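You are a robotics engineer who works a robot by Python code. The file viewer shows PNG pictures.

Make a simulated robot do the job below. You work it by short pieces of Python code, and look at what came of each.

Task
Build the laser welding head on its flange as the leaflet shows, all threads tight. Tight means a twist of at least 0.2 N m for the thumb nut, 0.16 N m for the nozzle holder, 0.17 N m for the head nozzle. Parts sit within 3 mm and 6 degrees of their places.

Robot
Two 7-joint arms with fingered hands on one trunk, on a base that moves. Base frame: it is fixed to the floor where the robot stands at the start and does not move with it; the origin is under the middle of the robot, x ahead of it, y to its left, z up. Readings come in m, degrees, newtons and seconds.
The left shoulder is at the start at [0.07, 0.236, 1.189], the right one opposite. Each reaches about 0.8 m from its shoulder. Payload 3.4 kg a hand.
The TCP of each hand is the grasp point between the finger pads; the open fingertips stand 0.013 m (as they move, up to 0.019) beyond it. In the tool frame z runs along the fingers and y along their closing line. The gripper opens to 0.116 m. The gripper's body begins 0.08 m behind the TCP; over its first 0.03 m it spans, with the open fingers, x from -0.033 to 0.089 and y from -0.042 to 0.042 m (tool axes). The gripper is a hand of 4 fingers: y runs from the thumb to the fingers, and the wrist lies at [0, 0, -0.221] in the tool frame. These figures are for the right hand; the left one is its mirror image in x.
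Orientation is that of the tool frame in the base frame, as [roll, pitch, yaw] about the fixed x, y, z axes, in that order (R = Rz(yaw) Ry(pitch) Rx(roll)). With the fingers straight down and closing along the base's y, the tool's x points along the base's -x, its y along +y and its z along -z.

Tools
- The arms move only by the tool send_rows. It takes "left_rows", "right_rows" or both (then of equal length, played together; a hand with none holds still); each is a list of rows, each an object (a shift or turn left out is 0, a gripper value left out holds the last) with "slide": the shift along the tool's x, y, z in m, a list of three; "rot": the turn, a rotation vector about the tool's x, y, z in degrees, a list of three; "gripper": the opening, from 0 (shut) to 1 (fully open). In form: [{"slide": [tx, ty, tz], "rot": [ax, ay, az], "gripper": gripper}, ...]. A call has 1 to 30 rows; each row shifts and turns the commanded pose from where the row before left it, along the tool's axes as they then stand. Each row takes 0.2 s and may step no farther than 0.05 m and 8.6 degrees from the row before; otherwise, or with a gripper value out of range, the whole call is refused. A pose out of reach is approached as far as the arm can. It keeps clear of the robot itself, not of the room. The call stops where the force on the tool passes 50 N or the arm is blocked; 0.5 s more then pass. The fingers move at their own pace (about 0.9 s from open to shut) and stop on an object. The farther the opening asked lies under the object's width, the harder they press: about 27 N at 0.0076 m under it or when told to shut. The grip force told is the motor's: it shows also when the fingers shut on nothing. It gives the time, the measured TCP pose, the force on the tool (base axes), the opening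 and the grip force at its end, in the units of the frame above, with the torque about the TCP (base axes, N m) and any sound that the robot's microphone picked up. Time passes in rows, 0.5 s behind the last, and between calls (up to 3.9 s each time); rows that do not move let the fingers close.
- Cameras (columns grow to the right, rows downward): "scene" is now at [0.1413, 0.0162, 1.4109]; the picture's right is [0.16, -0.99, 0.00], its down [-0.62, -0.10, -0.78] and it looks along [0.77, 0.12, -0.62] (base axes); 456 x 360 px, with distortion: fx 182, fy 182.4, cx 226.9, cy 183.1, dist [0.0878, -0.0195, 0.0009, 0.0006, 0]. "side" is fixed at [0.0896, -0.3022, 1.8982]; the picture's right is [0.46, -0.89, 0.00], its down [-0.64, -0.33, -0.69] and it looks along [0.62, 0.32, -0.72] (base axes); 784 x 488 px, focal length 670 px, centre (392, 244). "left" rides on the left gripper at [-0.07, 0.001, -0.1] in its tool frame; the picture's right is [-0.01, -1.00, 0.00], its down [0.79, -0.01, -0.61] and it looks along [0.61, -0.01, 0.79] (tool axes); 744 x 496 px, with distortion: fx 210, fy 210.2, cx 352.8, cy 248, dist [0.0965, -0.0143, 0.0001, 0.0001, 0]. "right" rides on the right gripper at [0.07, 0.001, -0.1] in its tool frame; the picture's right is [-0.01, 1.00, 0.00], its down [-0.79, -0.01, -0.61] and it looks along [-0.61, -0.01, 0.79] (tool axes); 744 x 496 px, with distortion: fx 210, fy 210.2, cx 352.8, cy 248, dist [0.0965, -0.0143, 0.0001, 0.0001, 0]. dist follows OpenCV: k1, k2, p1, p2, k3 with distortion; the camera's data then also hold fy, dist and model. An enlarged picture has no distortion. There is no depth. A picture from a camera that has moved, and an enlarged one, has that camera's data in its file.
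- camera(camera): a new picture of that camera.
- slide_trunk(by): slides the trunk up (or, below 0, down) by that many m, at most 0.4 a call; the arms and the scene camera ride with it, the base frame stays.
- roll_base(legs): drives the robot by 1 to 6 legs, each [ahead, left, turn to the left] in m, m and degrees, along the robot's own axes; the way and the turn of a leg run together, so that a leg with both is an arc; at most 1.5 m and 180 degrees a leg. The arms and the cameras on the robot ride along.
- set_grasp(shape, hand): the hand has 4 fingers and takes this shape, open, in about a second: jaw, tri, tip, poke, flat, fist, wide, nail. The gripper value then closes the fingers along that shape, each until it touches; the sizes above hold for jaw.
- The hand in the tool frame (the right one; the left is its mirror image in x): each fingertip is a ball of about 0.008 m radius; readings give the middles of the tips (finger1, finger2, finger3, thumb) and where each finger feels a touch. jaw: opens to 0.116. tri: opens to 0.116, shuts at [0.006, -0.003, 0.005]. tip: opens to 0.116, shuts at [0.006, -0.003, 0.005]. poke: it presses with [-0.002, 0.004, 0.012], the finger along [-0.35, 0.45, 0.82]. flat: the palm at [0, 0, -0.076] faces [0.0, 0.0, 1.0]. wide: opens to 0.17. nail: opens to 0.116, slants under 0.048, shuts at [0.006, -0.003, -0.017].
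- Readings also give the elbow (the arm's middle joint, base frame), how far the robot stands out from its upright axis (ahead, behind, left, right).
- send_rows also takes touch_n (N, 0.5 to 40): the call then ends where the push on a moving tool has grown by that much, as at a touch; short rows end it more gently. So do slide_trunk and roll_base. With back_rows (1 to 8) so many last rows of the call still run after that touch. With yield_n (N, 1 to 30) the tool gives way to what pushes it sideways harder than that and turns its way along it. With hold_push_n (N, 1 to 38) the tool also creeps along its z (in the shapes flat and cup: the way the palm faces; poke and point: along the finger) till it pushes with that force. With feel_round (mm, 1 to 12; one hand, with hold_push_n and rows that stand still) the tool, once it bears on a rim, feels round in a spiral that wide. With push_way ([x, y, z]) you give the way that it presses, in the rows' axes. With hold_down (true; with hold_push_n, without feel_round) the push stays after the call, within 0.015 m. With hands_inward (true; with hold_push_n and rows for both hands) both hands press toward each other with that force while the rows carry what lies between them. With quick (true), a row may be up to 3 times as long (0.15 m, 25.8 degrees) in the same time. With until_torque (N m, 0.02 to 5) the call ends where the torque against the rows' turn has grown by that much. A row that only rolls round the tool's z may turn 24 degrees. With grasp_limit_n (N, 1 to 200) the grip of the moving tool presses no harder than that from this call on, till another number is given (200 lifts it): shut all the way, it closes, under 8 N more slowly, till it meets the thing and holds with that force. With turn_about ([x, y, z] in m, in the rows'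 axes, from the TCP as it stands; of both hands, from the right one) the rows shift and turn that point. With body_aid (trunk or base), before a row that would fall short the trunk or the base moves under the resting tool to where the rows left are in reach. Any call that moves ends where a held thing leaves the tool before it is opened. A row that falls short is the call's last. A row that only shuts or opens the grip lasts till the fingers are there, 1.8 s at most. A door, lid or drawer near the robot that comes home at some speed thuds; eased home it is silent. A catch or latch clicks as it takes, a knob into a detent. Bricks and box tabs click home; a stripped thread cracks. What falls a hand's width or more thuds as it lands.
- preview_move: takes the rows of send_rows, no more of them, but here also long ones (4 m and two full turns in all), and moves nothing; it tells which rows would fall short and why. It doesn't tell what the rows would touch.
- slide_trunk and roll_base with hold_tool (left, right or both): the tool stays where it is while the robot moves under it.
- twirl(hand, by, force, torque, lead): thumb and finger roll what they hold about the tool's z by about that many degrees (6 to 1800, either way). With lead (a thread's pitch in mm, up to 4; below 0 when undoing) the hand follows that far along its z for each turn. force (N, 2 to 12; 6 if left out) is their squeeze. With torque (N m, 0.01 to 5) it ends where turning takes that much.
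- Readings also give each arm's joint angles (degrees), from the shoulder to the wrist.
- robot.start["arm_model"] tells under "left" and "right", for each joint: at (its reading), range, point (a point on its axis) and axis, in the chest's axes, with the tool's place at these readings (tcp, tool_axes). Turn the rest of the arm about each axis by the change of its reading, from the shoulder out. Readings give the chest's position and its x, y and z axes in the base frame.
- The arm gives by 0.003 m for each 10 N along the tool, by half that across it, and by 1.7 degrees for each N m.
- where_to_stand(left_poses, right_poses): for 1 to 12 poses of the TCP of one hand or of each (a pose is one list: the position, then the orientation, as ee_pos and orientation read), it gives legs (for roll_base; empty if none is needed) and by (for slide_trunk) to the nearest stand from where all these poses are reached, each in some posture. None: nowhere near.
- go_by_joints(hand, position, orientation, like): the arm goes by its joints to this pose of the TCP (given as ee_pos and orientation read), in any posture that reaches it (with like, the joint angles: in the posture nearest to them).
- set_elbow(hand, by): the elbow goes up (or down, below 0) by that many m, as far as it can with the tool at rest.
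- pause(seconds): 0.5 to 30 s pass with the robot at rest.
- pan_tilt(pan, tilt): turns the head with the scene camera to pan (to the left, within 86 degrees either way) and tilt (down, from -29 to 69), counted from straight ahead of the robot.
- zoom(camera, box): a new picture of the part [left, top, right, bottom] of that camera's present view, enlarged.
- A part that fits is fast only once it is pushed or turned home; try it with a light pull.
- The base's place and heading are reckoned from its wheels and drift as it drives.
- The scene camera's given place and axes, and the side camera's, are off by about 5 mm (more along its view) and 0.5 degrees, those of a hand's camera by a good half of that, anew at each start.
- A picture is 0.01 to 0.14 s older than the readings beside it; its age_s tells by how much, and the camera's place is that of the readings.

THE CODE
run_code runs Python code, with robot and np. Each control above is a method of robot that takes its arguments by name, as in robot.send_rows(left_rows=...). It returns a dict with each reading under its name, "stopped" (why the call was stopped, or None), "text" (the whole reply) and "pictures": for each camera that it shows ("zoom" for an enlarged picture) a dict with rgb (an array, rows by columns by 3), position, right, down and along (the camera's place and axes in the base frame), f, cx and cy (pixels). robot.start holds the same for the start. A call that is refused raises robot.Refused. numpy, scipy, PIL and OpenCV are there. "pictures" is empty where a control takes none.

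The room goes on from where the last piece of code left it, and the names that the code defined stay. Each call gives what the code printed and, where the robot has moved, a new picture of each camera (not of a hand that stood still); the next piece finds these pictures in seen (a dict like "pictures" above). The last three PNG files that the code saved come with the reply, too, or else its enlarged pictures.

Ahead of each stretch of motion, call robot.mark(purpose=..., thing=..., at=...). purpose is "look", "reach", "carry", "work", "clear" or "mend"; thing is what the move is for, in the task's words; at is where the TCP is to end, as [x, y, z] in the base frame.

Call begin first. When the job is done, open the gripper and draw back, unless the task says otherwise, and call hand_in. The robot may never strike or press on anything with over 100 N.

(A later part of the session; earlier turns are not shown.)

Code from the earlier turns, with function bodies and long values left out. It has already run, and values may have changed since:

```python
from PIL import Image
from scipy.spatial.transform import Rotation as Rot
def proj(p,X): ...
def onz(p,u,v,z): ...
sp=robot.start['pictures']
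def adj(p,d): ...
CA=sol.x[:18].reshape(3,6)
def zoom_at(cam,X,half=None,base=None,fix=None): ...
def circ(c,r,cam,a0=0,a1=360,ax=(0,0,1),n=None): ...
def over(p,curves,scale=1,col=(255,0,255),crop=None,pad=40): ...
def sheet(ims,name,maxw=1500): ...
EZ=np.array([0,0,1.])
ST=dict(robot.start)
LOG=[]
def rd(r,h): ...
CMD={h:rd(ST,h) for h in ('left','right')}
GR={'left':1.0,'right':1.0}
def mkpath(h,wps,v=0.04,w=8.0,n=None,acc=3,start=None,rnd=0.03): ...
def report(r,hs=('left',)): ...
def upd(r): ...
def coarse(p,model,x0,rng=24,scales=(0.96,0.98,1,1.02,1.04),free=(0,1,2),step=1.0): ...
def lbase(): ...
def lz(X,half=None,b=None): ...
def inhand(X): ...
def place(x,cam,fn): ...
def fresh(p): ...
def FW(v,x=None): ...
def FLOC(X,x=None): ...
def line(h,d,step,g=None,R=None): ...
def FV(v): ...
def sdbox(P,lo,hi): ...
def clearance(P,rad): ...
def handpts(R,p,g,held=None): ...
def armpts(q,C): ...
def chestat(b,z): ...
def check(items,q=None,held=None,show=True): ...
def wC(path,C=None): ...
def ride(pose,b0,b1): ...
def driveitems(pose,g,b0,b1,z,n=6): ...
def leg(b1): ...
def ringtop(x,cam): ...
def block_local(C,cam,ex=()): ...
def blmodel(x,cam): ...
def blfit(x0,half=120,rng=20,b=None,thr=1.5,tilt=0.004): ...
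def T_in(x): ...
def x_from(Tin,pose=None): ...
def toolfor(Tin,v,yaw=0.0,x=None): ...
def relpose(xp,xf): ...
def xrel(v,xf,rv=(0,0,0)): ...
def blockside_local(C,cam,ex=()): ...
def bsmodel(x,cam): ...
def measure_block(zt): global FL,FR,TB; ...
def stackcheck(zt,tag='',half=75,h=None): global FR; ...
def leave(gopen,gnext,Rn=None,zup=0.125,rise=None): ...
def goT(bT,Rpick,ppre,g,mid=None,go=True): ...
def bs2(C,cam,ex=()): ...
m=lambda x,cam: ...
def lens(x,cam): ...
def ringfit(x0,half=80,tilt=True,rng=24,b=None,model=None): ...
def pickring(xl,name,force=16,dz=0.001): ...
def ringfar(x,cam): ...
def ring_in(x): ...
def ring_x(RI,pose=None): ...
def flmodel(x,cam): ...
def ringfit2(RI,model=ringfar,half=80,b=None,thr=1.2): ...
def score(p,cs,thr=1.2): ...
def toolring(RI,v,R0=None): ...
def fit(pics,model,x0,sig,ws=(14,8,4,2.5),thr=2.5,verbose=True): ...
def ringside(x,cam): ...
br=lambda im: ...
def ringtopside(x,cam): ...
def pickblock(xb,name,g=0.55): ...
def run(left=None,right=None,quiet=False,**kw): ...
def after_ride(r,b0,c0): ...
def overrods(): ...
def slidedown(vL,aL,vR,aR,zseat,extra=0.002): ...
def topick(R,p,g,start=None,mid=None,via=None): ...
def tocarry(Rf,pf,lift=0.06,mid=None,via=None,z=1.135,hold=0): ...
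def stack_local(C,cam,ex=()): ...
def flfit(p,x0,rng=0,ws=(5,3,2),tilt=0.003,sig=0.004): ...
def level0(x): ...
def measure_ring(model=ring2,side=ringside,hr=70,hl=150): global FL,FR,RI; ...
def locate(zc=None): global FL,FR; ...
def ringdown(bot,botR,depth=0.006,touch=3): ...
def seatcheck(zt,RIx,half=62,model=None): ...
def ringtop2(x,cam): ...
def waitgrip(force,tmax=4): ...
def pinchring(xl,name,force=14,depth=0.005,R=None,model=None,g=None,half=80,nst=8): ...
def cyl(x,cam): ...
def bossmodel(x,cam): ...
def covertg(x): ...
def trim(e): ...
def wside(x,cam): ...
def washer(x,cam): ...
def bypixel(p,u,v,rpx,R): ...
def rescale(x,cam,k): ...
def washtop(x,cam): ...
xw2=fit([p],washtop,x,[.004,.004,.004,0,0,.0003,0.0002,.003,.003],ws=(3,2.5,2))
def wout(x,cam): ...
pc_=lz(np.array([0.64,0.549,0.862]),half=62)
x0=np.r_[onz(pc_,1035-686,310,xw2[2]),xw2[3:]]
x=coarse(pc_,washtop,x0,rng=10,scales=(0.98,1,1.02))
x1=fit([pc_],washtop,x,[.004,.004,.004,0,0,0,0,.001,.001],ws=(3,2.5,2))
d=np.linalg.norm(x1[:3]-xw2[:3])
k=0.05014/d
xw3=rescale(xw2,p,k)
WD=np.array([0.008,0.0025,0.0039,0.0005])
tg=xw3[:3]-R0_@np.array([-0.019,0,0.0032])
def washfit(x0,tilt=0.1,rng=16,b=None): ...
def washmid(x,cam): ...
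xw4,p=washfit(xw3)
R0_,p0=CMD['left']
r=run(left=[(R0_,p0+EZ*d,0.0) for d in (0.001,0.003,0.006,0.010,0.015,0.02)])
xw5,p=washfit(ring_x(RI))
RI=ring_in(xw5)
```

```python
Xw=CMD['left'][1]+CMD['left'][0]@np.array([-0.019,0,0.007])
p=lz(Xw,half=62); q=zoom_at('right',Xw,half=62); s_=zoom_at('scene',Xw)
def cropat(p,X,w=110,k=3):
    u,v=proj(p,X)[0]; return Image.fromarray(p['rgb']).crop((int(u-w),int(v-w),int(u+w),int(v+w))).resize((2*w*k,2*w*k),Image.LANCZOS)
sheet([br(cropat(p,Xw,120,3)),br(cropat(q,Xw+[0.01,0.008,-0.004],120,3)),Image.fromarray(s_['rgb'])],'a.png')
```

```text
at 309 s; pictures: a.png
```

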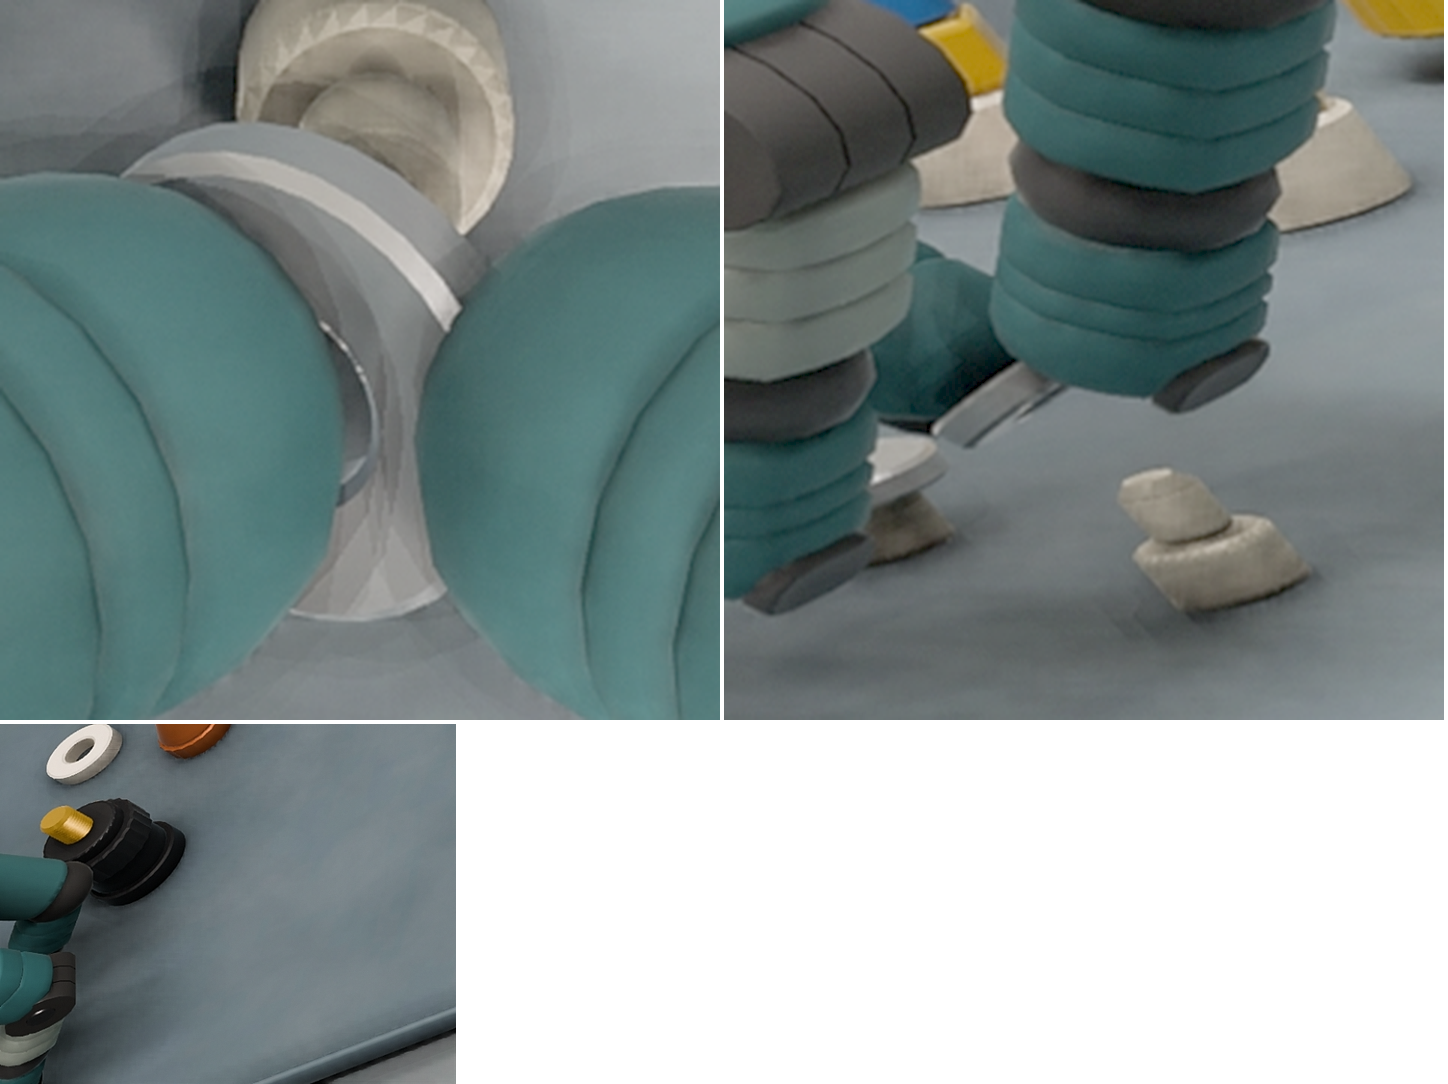

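```python
import inspect
print(CMD['left'], GR)
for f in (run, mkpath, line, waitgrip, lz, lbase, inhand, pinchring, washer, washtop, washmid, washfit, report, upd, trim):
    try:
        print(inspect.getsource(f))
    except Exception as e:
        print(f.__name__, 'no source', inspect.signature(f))
```

```text
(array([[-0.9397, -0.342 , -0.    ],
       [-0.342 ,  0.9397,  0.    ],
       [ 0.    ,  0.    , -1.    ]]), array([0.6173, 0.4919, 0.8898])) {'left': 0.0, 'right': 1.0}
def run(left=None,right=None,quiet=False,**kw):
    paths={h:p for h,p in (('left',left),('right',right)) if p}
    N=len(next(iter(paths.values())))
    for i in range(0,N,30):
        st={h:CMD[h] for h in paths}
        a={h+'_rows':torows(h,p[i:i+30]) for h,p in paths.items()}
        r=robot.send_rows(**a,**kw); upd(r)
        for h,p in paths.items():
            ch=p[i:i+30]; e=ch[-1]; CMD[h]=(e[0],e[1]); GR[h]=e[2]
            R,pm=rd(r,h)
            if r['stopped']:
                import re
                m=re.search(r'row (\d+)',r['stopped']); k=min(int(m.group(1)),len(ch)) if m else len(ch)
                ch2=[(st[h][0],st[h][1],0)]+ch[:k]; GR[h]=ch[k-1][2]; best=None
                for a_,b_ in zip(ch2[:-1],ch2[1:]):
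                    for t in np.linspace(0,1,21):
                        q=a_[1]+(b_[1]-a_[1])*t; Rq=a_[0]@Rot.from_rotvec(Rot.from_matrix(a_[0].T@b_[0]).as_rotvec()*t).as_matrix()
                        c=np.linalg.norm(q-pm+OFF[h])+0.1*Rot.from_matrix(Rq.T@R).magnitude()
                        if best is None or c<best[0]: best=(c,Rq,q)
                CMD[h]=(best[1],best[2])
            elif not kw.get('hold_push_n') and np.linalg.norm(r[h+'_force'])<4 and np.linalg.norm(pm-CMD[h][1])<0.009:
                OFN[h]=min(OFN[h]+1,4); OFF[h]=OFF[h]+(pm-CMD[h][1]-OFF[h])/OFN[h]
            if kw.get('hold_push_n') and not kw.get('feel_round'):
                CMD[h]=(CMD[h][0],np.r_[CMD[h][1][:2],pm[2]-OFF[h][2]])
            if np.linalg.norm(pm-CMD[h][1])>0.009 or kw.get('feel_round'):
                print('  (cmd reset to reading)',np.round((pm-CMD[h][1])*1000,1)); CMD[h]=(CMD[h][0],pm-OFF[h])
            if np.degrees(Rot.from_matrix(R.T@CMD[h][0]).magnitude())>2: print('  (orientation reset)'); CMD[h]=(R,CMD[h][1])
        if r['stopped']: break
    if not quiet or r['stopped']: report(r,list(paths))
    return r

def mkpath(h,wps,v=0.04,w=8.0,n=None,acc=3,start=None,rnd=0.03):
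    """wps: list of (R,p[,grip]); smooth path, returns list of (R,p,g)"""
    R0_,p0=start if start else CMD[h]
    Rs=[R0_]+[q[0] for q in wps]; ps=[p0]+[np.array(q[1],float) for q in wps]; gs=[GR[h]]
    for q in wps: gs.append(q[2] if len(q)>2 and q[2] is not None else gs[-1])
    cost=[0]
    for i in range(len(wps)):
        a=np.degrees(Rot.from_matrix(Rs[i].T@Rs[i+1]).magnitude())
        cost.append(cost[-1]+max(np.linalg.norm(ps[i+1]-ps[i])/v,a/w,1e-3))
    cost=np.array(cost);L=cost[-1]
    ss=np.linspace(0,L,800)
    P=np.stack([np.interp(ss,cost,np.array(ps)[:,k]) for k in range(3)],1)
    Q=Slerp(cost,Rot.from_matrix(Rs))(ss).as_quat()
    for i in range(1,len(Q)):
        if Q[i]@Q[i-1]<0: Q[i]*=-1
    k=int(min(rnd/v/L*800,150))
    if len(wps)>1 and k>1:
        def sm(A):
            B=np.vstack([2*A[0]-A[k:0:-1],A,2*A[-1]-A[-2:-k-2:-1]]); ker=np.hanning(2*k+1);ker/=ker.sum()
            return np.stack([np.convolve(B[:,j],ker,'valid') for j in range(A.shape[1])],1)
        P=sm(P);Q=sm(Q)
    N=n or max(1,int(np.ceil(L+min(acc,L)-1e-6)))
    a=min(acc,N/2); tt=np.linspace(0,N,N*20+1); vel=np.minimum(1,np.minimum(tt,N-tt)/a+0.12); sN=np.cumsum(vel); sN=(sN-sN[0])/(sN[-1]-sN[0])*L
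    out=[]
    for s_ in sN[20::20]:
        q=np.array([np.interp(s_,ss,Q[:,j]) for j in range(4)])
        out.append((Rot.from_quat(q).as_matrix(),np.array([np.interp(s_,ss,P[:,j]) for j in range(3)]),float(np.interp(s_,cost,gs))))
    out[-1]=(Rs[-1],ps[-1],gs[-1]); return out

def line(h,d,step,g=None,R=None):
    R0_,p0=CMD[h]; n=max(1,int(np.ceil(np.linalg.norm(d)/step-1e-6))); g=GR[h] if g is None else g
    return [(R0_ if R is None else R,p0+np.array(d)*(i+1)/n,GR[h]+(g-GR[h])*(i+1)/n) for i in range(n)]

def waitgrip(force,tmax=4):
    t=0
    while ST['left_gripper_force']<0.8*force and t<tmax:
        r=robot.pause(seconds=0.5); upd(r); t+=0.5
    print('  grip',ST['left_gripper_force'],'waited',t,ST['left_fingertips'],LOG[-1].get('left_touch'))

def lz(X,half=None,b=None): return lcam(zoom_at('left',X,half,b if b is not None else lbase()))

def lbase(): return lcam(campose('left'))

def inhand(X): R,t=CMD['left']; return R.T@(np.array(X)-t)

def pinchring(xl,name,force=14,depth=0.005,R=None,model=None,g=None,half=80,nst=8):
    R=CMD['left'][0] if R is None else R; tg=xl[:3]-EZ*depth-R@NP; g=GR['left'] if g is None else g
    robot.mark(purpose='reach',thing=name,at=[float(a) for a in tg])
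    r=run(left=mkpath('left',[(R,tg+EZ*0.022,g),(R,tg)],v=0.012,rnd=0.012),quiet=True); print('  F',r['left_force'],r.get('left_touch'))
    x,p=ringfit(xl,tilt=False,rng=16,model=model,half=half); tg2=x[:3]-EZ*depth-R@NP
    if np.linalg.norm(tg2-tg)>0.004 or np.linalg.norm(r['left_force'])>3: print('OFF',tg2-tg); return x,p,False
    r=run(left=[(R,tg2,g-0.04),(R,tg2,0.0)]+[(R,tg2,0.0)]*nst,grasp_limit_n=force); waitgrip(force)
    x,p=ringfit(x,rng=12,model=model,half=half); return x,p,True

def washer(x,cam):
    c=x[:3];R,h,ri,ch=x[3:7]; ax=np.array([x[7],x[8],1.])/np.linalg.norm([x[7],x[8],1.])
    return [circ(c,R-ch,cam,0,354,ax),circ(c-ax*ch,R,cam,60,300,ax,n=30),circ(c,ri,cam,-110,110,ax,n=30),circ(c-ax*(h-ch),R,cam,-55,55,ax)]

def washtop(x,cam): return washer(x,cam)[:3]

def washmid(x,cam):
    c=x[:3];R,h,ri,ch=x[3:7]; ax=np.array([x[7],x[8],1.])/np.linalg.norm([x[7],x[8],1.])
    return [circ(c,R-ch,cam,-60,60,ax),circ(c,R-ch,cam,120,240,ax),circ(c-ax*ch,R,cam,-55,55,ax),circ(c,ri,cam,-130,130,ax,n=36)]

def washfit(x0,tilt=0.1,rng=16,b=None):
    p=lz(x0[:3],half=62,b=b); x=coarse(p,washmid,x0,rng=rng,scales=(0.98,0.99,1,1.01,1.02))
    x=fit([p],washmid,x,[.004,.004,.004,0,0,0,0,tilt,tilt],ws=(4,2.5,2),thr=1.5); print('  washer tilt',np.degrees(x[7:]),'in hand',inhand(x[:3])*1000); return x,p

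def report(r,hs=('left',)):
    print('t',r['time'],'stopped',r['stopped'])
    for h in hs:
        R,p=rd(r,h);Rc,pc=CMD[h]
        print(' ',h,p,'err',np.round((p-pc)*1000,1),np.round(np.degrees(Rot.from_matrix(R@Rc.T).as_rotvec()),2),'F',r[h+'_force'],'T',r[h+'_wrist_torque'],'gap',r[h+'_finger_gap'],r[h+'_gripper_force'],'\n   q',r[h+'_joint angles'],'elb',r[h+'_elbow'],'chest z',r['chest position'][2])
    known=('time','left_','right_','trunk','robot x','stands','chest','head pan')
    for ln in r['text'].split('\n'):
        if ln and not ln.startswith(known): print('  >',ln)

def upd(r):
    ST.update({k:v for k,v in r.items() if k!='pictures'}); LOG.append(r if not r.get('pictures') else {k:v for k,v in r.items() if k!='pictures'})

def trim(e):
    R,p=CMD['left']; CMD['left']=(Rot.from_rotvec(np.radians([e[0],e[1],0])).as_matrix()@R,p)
at 309 s; pictures: none, as the robot has not moved
```

```python
R,t=CMD['left']; X=t+R@np.array([-0.019,0,0.008])
p=lz(X,half=70); 
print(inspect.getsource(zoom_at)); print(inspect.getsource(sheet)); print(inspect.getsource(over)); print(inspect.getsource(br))
q=zoom_at('scene',X,half=30)
s=zoom_at('side',X,half=40,base=adj(sp['side'],CA[2]),fix=CA[2])
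full=robot.camera(camera='left')['pictures']['left']
from PIL import Image
Image.fromarray(full['rgb']).save('b.png')
sheet([p['rgb'],q['rgb'],s['rgb']],'a.png')
print(ST['left_fingertips'],ST.get('left_touch'))
```

```text
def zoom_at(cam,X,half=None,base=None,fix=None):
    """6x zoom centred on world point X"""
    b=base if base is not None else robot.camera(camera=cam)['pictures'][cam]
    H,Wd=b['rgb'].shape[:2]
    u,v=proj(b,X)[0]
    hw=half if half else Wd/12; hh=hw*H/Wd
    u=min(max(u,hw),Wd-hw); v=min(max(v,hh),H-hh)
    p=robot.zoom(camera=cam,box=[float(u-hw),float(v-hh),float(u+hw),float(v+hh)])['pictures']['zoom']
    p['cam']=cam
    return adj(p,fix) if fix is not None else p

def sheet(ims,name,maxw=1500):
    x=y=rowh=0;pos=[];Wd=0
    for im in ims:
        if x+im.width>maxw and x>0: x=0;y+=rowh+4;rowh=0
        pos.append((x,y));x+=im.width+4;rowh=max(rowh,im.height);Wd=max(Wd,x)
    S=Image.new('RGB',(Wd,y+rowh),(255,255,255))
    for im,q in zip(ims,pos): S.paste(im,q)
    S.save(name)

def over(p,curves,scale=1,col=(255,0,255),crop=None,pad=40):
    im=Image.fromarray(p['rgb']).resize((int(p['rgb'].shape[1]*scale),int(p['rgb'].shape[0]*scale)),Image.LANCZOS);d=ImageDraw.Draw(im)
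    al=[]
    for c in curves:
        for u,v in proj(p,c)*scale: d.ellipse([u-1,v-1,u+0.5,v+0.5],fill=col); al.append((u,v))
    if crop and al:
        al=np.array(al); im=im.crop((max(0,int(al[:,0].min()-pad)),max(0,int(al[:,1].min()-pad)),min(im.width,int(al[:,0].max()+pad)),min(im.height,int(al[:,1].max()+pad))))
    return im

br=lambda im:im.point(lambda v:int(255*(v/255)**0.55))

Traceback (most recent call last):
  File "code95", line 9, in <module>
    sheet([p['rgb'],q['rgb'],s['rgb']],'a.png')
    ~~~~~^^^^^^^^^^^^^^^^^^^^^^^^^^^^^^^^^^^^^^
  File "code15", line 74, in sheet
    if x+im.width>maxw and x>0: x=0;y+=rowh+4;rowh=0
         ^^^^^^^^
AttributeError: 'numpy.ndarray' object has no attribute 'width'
at 309 s; pictures: b.png
```

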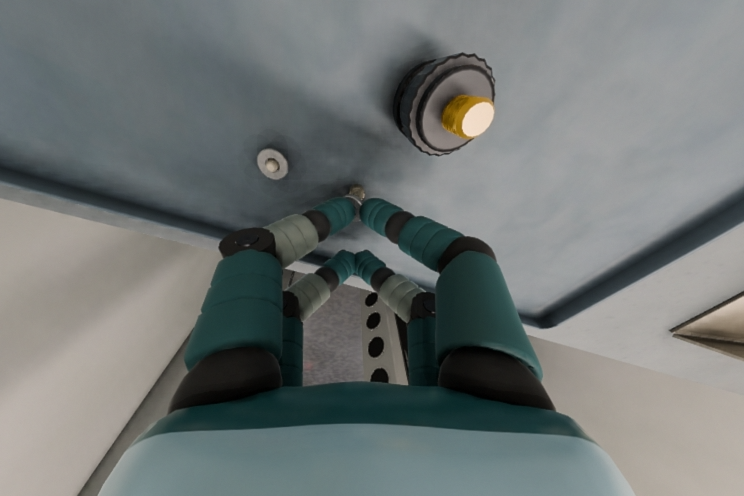

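```python
I=lambda p:Image.fromarray(p['rgb'])
p2=lz(X,half=30)
sheet([br(I(p)),br(I(p2)),br(I(q)),br(I(s))],'a.png',maxw=1600)
print(ST['left_fingertips'],ST.get('left_touch'))
```

```text
[[-0.0192, 0.0093, 0.003], [0.0179, 0.0061, 0.0039], [0.0192, -0.0057, 0.0043], [-0.0194, -0.0094, 0.0016]] [[-0.0187, 0.0081, 0.0107], None, None, [-0.0177, -0.0039, 0.0053]]
at 309 s; pictures: a.png
```

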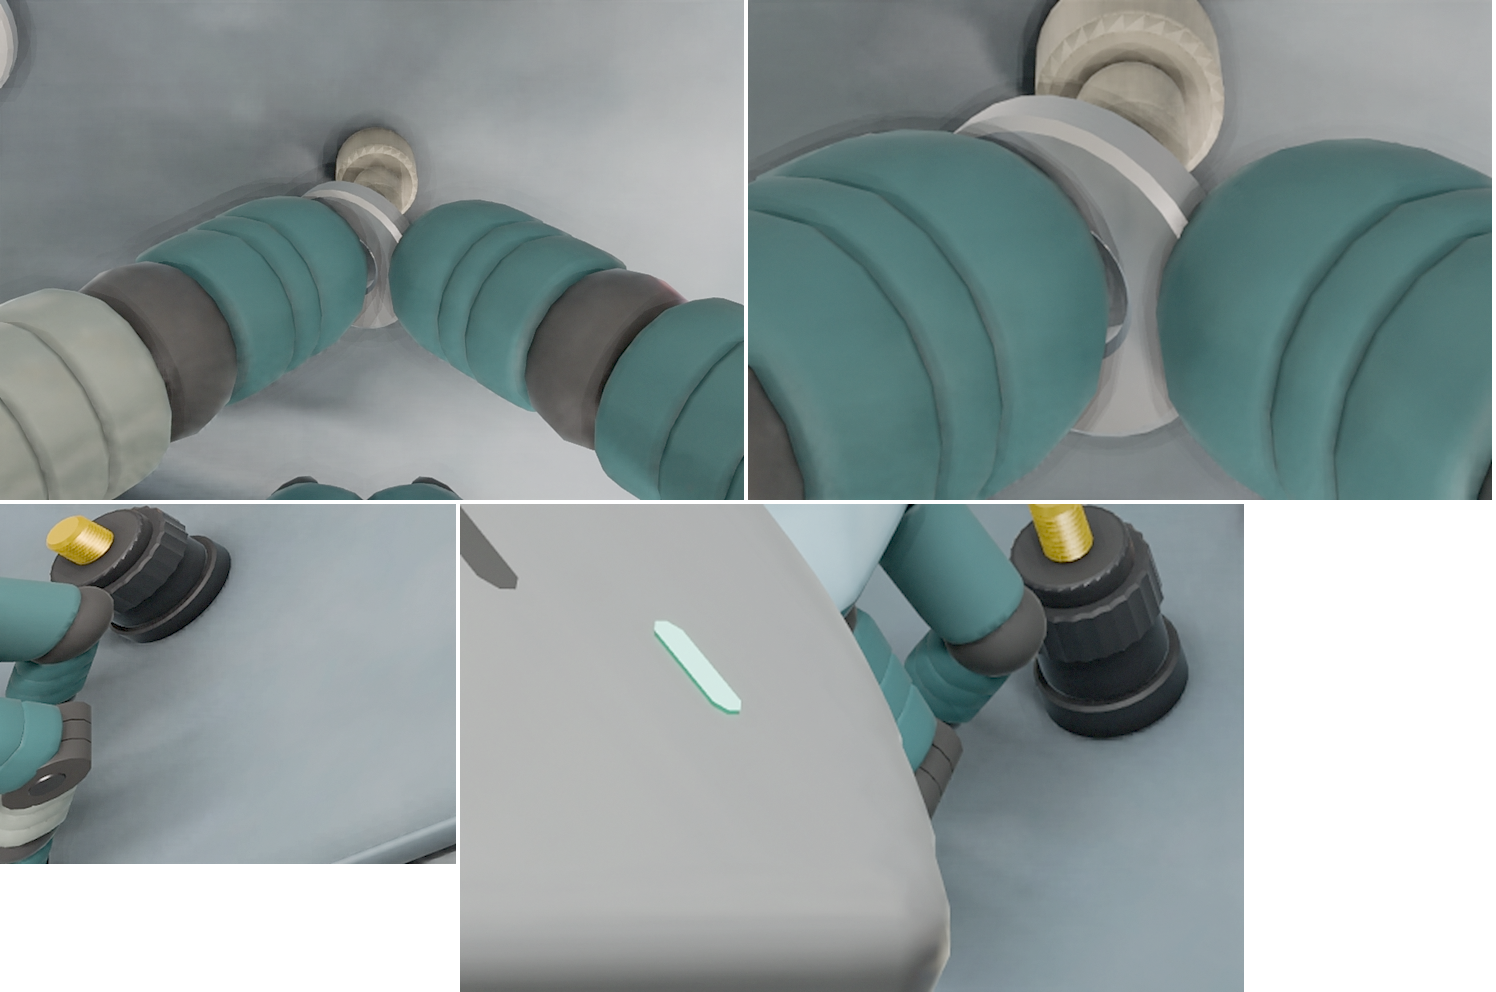

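```python
Rr,tr=rd(ST,'right'); print(tr, ST['right_fingertips'])
ims=[]
for i in (0,3):
    Xr=tr+Rr@np.array(ST['right_fingertips'][i])
    ims.append(br(I(zoom_at('right',Xr,half=50))))
    ims.append(br(I(zoom_at('side',Xr,half=35))))
    ims.append(br(I(zoom_at('scene',Xr,half=25))))
sheet(ims,'a.png',maxw=2000)
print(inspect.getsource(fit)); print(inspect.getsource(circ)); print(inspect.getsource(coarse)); print(WD)
for l in LOG[-8:]: print(l['time'],l['left_fingertips'],l.get('left_touch'),l['left_gripper_force'],l['left_finger_gap'],l['left_force'],l['left_ee_pos'] if 'left_ee_pos' in l else '')
```

```text
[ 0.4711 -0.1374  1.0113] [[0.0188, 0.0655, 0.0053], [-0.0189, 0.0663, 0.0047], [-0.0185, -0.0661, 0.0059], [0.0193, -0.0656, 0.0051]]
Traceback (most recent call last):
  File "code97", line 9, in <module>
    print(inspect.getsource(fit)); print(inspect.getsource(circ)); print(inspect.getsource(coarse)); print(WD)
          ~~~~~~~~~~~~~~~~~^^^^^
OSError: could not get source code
at 309 s; pictures: a.png
```

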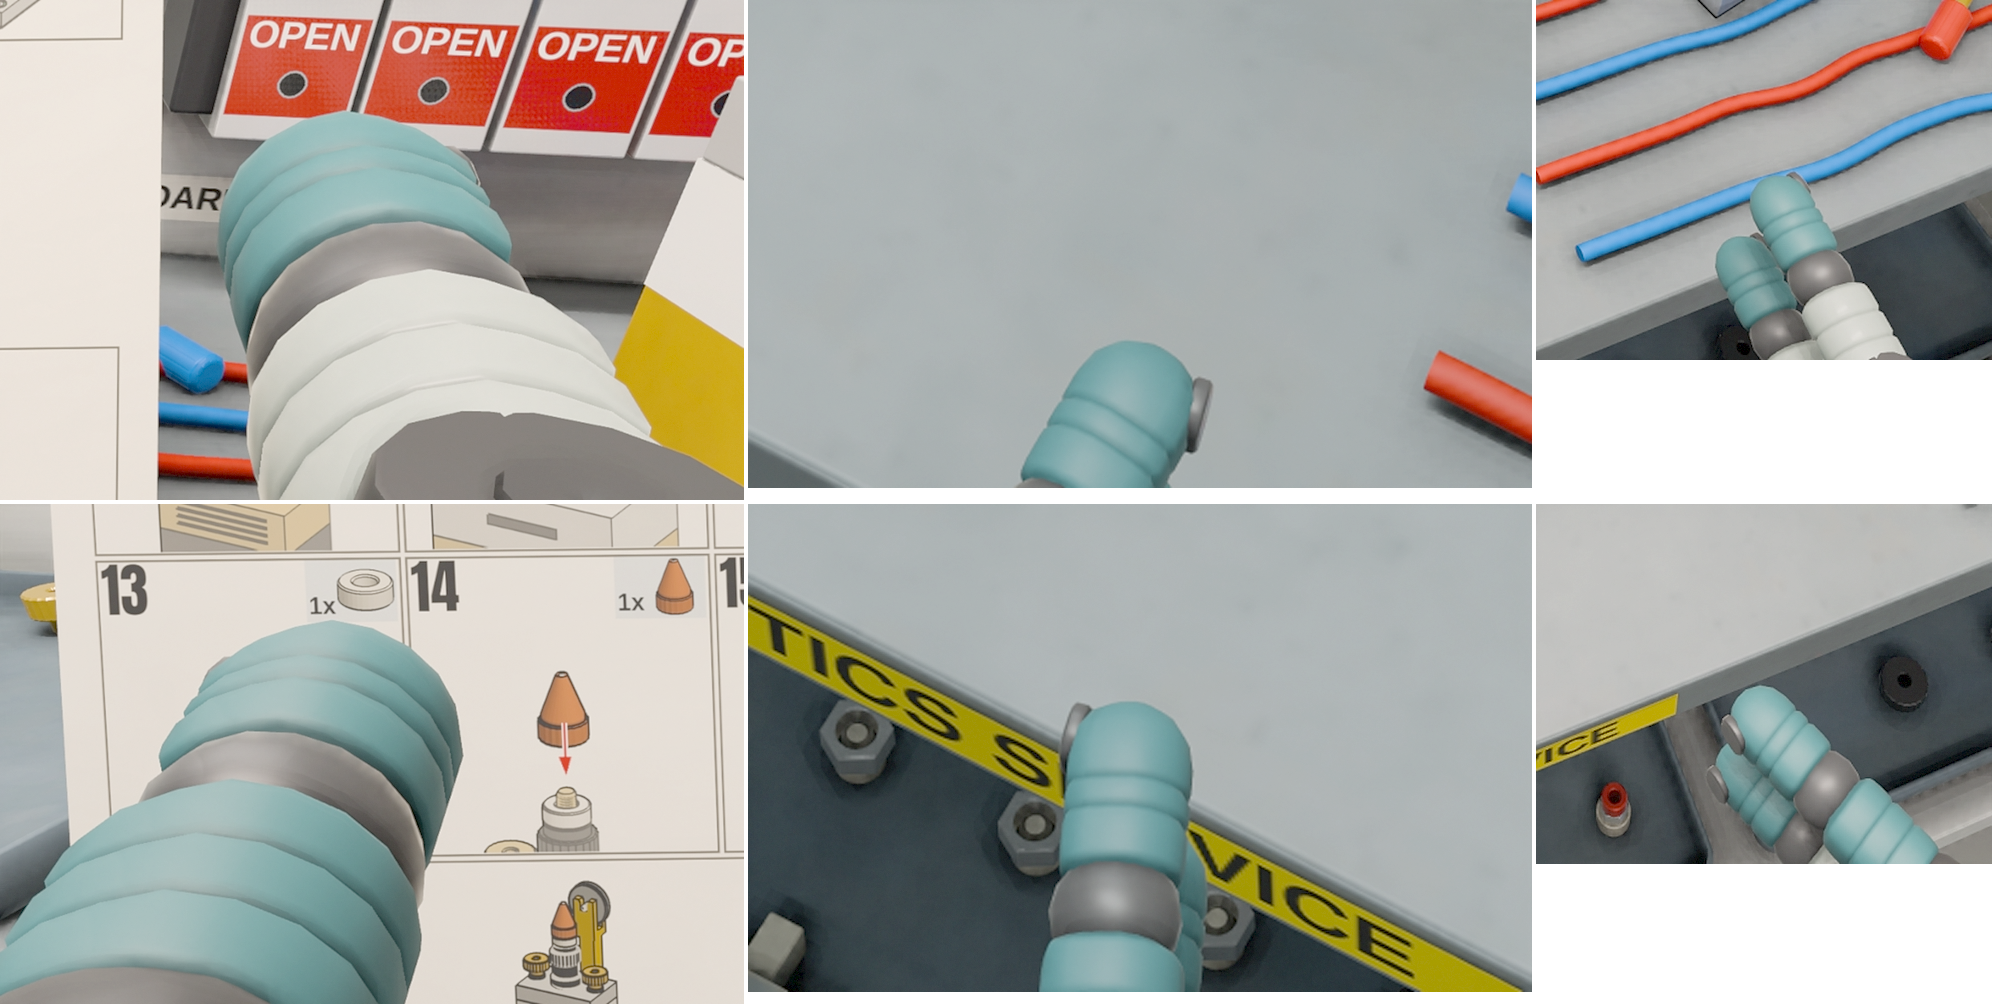

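```python
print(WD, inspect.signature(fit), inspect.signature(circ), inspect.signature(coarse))
print([k for k in LOG[-1].keys()])
for l in LOG[-8:]: print(l['time'],np.round(np.array(l['left_fingertips'])*1000,1).tolist(),l.get('left_touch'),l['left_gripper_force'],l['left_finger_gap'],l['left_force'],rd(l,'left')[1])
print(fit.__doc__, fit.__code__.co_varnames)
```

```text
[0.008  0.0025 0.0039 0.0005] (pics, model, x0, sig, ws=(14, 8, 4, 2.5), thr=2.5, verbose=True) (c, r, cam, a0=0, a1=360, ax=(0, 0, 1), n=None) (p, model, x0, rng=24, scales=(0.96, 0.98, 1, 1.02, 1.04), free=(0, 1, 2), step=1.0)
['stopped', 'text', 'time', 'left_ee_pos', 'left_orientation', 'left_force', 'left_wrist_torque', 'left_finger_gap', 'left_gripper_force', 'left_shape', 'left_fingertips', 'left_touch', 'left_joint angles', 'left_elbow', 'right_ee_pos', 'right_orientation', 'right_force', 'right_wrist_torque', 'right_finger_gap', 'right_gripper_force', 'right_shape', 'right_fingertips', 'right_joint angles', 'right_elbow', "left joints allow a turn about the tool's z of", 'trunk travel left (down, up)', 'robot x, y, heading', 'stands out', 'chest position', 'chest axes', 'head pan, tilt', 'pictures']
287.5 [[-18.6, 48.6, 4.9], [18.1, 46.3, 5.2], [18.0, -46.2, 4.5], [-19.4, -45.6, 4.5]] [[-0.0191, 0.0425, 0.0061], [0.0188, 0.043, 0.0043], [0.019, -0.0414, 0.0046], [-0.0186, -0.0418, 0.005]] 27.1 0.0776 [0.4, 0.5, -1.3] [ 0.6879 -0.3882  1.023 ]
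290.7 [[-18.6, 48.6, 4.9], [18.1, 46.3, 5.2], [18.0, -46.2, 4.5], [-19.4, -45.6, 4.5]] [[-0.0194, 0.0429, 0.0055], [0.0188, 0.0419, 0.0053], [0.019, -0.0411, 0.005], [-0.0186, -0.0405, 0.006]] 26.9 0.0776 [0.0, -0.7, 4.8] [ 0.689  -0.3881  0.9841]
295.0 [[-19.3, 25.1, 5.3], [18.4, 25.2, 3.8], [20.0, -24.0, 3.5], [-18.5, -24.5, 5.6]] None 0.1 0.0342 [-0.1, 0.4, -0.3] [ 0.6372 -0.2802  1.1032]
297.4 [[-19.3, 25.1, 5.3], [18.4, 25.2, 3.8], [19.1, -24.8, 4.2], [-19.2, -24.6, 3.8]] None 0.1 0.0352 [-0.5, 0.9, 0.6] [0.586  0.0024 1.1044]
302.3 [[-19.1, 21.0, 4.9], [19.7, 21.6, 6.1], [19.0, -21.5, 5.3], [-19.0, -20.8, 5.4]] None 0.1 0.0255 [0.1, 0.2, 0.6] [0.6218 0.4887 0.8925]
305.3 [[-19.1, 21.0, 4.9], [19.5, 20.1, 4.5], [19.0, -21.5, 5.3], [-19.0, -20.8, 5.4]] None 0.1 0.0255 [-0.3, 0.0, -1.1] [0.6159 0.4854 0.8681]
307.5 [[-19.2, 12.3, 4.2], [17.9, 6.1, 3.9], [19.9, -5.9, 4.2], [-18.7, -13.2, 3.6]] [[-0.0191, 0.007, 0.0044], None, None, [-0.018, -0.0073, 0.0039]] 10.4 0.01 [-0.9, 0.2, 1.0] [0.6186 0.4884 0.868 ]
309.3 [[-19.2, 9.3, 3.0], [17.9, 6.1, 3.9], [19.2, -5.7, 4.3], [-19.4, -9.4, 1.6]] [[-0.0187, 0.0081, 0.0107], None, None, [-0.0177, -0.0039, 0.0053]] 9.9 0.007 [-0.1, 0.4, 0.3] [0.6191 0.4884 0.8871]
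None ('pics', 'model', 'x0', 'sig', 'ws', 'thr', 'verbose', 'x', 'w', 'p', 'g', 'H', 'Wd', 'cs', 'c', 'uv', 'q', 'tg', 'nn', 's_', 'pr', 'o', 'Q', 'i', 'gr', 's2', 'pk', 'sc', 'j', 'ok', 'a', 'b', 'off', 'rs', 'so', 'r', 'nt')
at 309 s; pictures: none, as the robot has not moved
```

```python
from scipy.optimize import least_squares
R,t=CMD['left']
p2=lz(t+R@np.array([-0.019,0,0.012]),half=30)
im=br(I(p2)).resize((1488,992),Image.LANCZOS)
def wt(y):
    c=t+R@(np.array(y[:3])/1000); ax=R@Rot.from_rotvec(np.radians([y[3],y[4],0])).apply([0,0,-1]); return c,ax
def wmodel(y):
    c,ax=wt(y); return [circ(c+ax*0.00125,0.0075,p2,ax=ax),circ(c+ax*0.00075,0.008,p2,ax=ax),circ(c-ax*0.00075,0.008,p2,ax=ax),circ(c+ax*0.00125,0.0039,p2,ax=ax)]
y0=[-18.5,2.8,9,30,0]
o=br(over(p2,wmodel(y0),scale=2))
sheet([im,o],'a.png',maxw=1500)
```

```text
at 309 s; pictures: a.png
```

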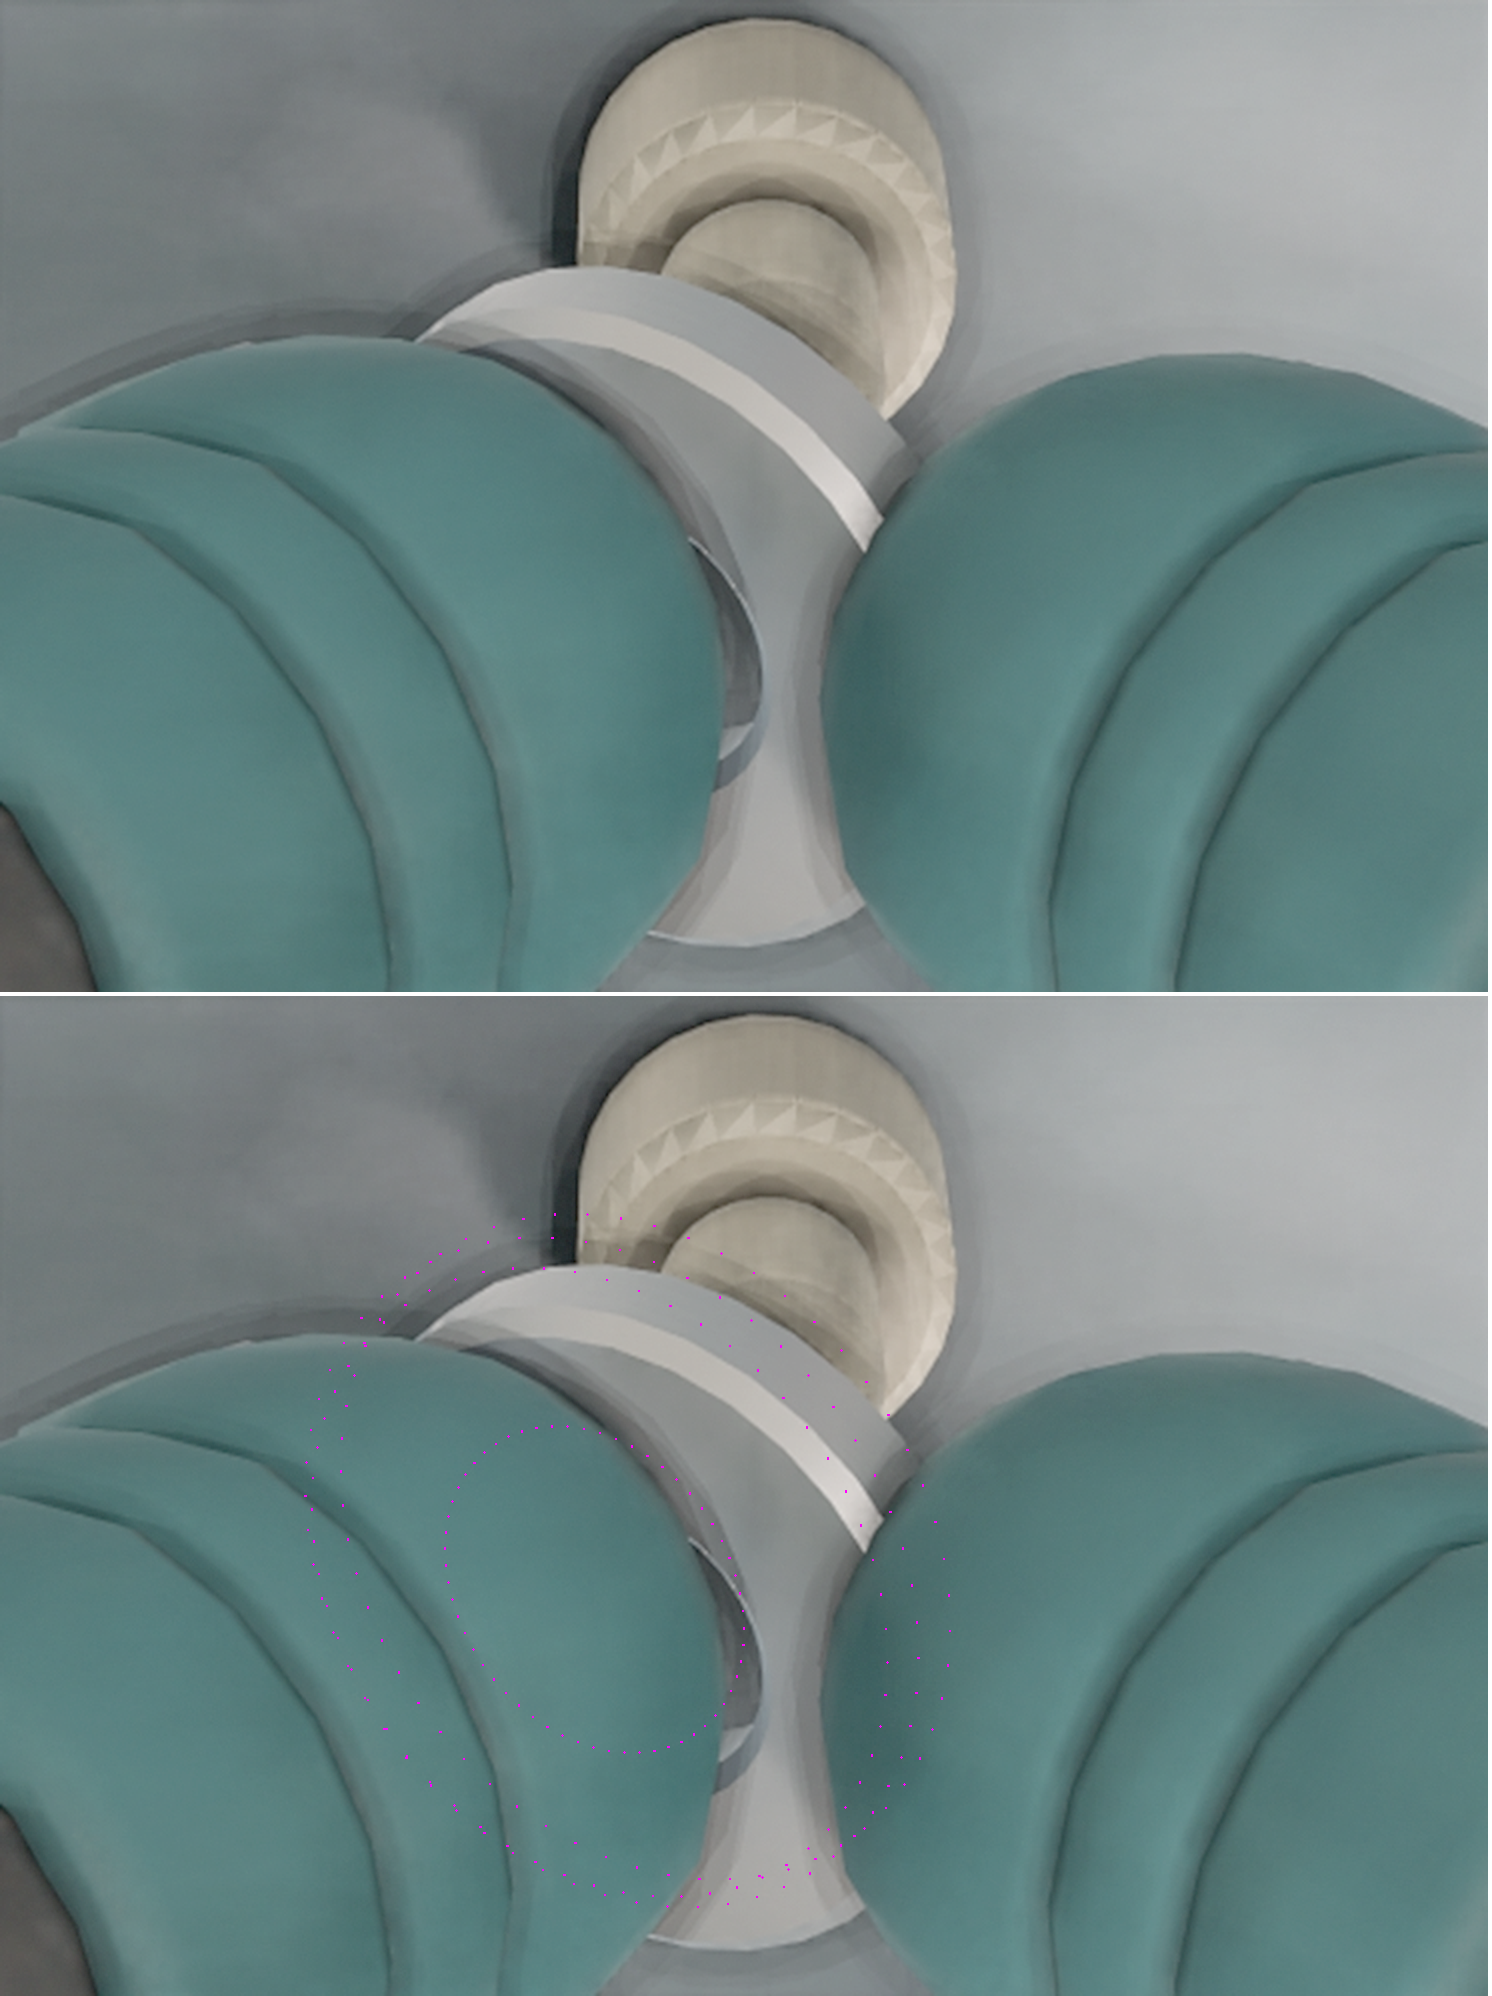

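```python
def ptsfit(p,model,groups,y0,sig,sc=2):
    def res(y):
        cs=model(y); out=[]
        for k,pts in groups:
            uv=proj(p,cs[k])*sc
            for q in pts:
                q=np.array(q,float); a=uv[:-1]; b=uv[1:]; d=b-a
                tt=np.clip(((q-a)*d).sum(1)/np.maximum((d*d).sum(1),1e-9),0,1); e=a+d*tt[:,None]-q; i=np.argmin((e*e).sum(1))
                out.append(np.sign(d[i,0]*e[i,1]-d[i,1]*e[i,0])*np.linalg.norm(e[i])/2)
        return np.r_[out,(np.array(y)-y0)/np.array(sig)]
    s=least_squares(res,np.array(y0,float),x_scale=np.array(sig)); print('rms',np.sqrt(np.mean(s.fun**2))); return s.x
def wmodel(y):
    c,ax=wt(y); return [circ(c+ax*0.00125,0.008-y[5]/1000,p2,ax=ax,n=90),circ(c+ax*(0.00125-y[5]/1000),0.008,p2,ax=ax,n=90),circ(c-ax*(0.00125-y[5]/1000),0.008,p2,ax=ax,n=90),circ(c+ax*0.00125,y[6]/1000,p2,ax=ax,n=90)]
G=[(0,[(470,348),(530,338),(590,343),(660,363),(720,395),(790,455),(830,502),(865,550)]),
(1,[(520,310),(590,306),(640,317),(700,347),(760,385),(820,440),(882,518),(650,933),(700,944),(750,946),(810,935),(862,906)]),
(2,[(420,340),(470,298),(540,270),(600,266),(670,277),(740,308),(810,355),(885,420)]),
(3,[(692,540),(730,580),(757,640),(768,700),(758,750),(715,792)])]
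yw=ptsfit(p2,wmodel,G,[-18,2.5,9,33,0,0.5,3.9],[3,3,2,15,15,.1,.3]); print(yw)
def pegm(y):
    c=np.array([y[0],y[1],y[2]]); return [circ(c,y[3],p2,n=90),circ(c+EZ*y[4],y[3],p2,n=90),circ(c+EZ*(y[4]+0.0005),y[5],p2,n=90)]
G2=[(0,[(583,180),(610,112),(660,55),(715,26),(770,17),(830,32),(880,65),(925,130)]),(1,[(612,195),(650,140),(710,110),(780,100),(850,118),(905,165),(945,235),(956,290),(940,360),(890,417)]),(2,[(665,268),(700,220),(765,198),(830,215),(872,262)])]
yp=ptsfit(p2,pegm,G2,[0.635,0.4984,0.8581,0.0045,0.0055,0.0028],[.005,.005,.0005,.001,.002,.001]); print(yp, inhand(yp[:3])*1000)
sheet([br(over(p2,wmodel(yw)+pegm(yp),scale=2))],'a.png')
```

```text
rms 1.6749520930481938
[-18.4774   2.1069   6.8592  30.4806  -6.5909   0.4581   3.7726]
rms 1.6011047559730553
[0.6345 0.4973 0.8581 0.0048 0.0056 0.0026] [-18.0444  -0.7987  31.6768]
at 309 s; pictures: a.png
```

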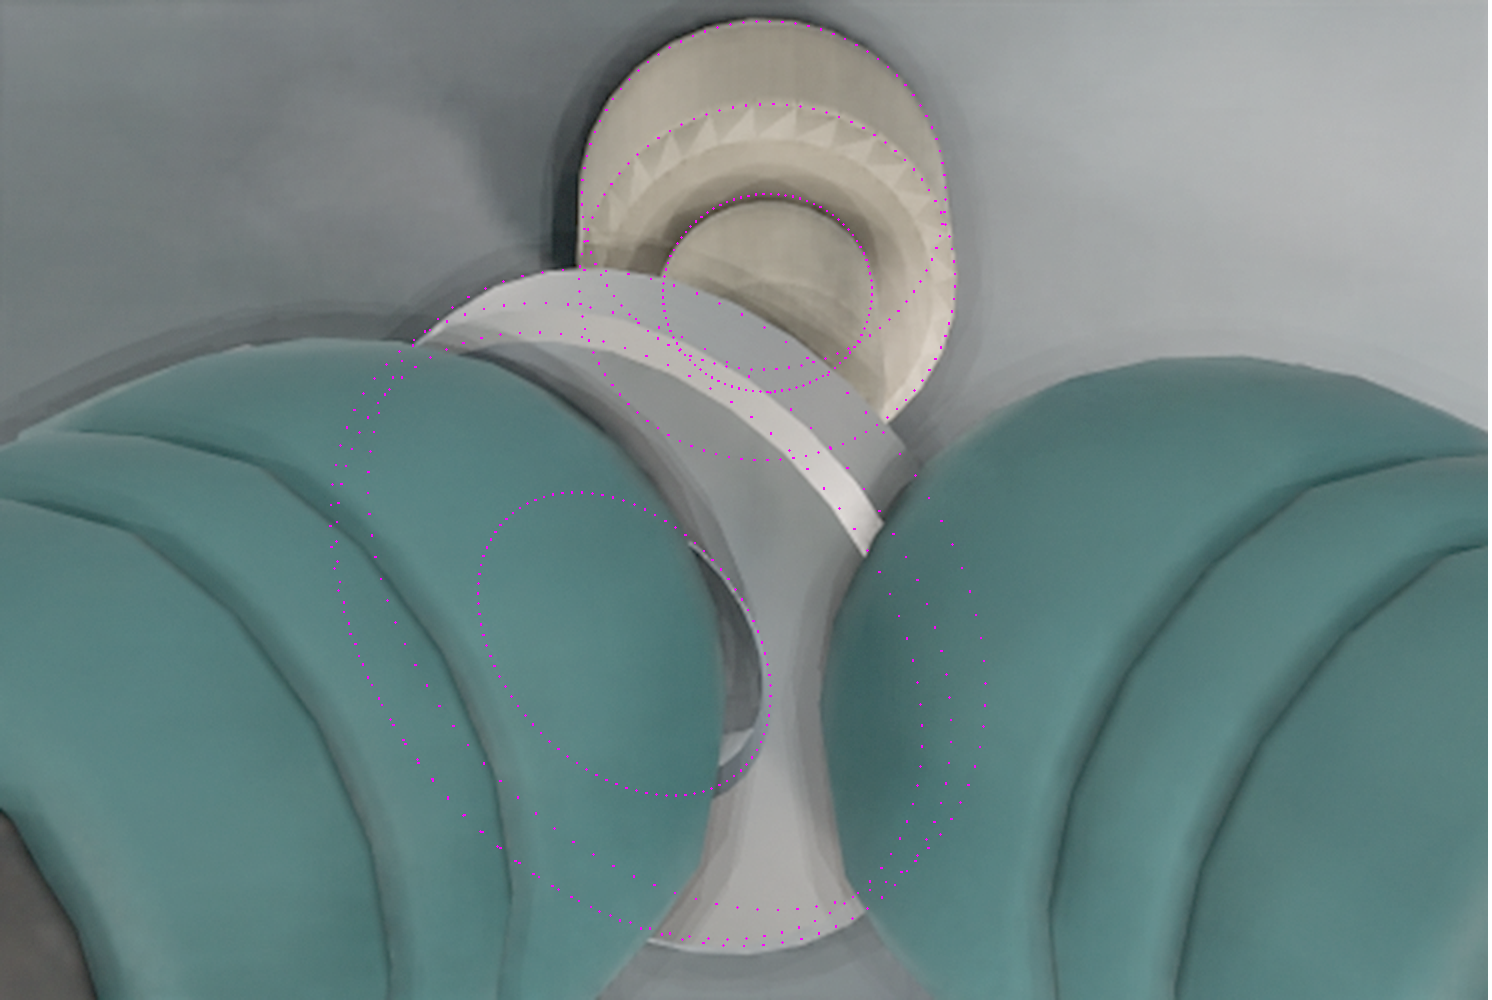

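```python
R,t=CMD['left']; WC=np.array([-18.6,2.1,6.6])/1000
PEG=yp[:3].copy()
R2=R@Rot.from_rotvec(np.radians([-20,0,0])).as_matrix()
tg=PEG+EZ*0.018-R2@WC
robot.mark(purpose='mend',thing='washer',at=[float(a) for a in PEG+EZ*0.0095-R2@WC])
c0=t+R@WC; c1=PEG+EZ*0.018
N=7; path=[]
for i in range(1,N+1):
    s=(1-np.cos(np.pi*i/N))/2; Ri=R@Rot.from_rotvec(np.radians([-20*s,0,0])).as_matrix()
    path.append((Ri,c0+(c1-c0)*s-Ri@WC,0.0))
r=run(left=path); print(r['left_fingertips'],r.get('left_touch'))
R,t=CMD['left']
p2=lz(t+R@np.array([-0.019,0,0.012]),half=30)
sheet([br(over(p2,wmodel(yw)+pegm(yp),scale=2))],'a.png')
```

```text
t 311.1 stopped None
  left [0.6193 0.4843 0.8785] err [ 0.8 -2.7 -3.1] [ 0.13 -0.06  0.  ] F [0.2, 0.6, -0.6] T [-0.05, 0.03, -0.01] gap 0.0067 9.4 
   q [69.7, 112.5, -109.3, 117.1, -113.1, 70.1, -27.1] elb [0.4385, 0.5306, 1.2762] chest z 1.2572
  > left joints allow a turn about the tool's z of: [140.0, -230.0]
[[-0.0191, 0.0079, 0.0025], [0.0179, 0.0061, 0.0039], [0.0192, -0.0057, 0.0043], [-0.0185, -0.0107, 0.003]] [[-0.0191, 0.0083, 0.0113], None, None, [-0.0182, -0.0046, 0.0057]]
at 311 s; pictures: scene, left, side, a.png
```

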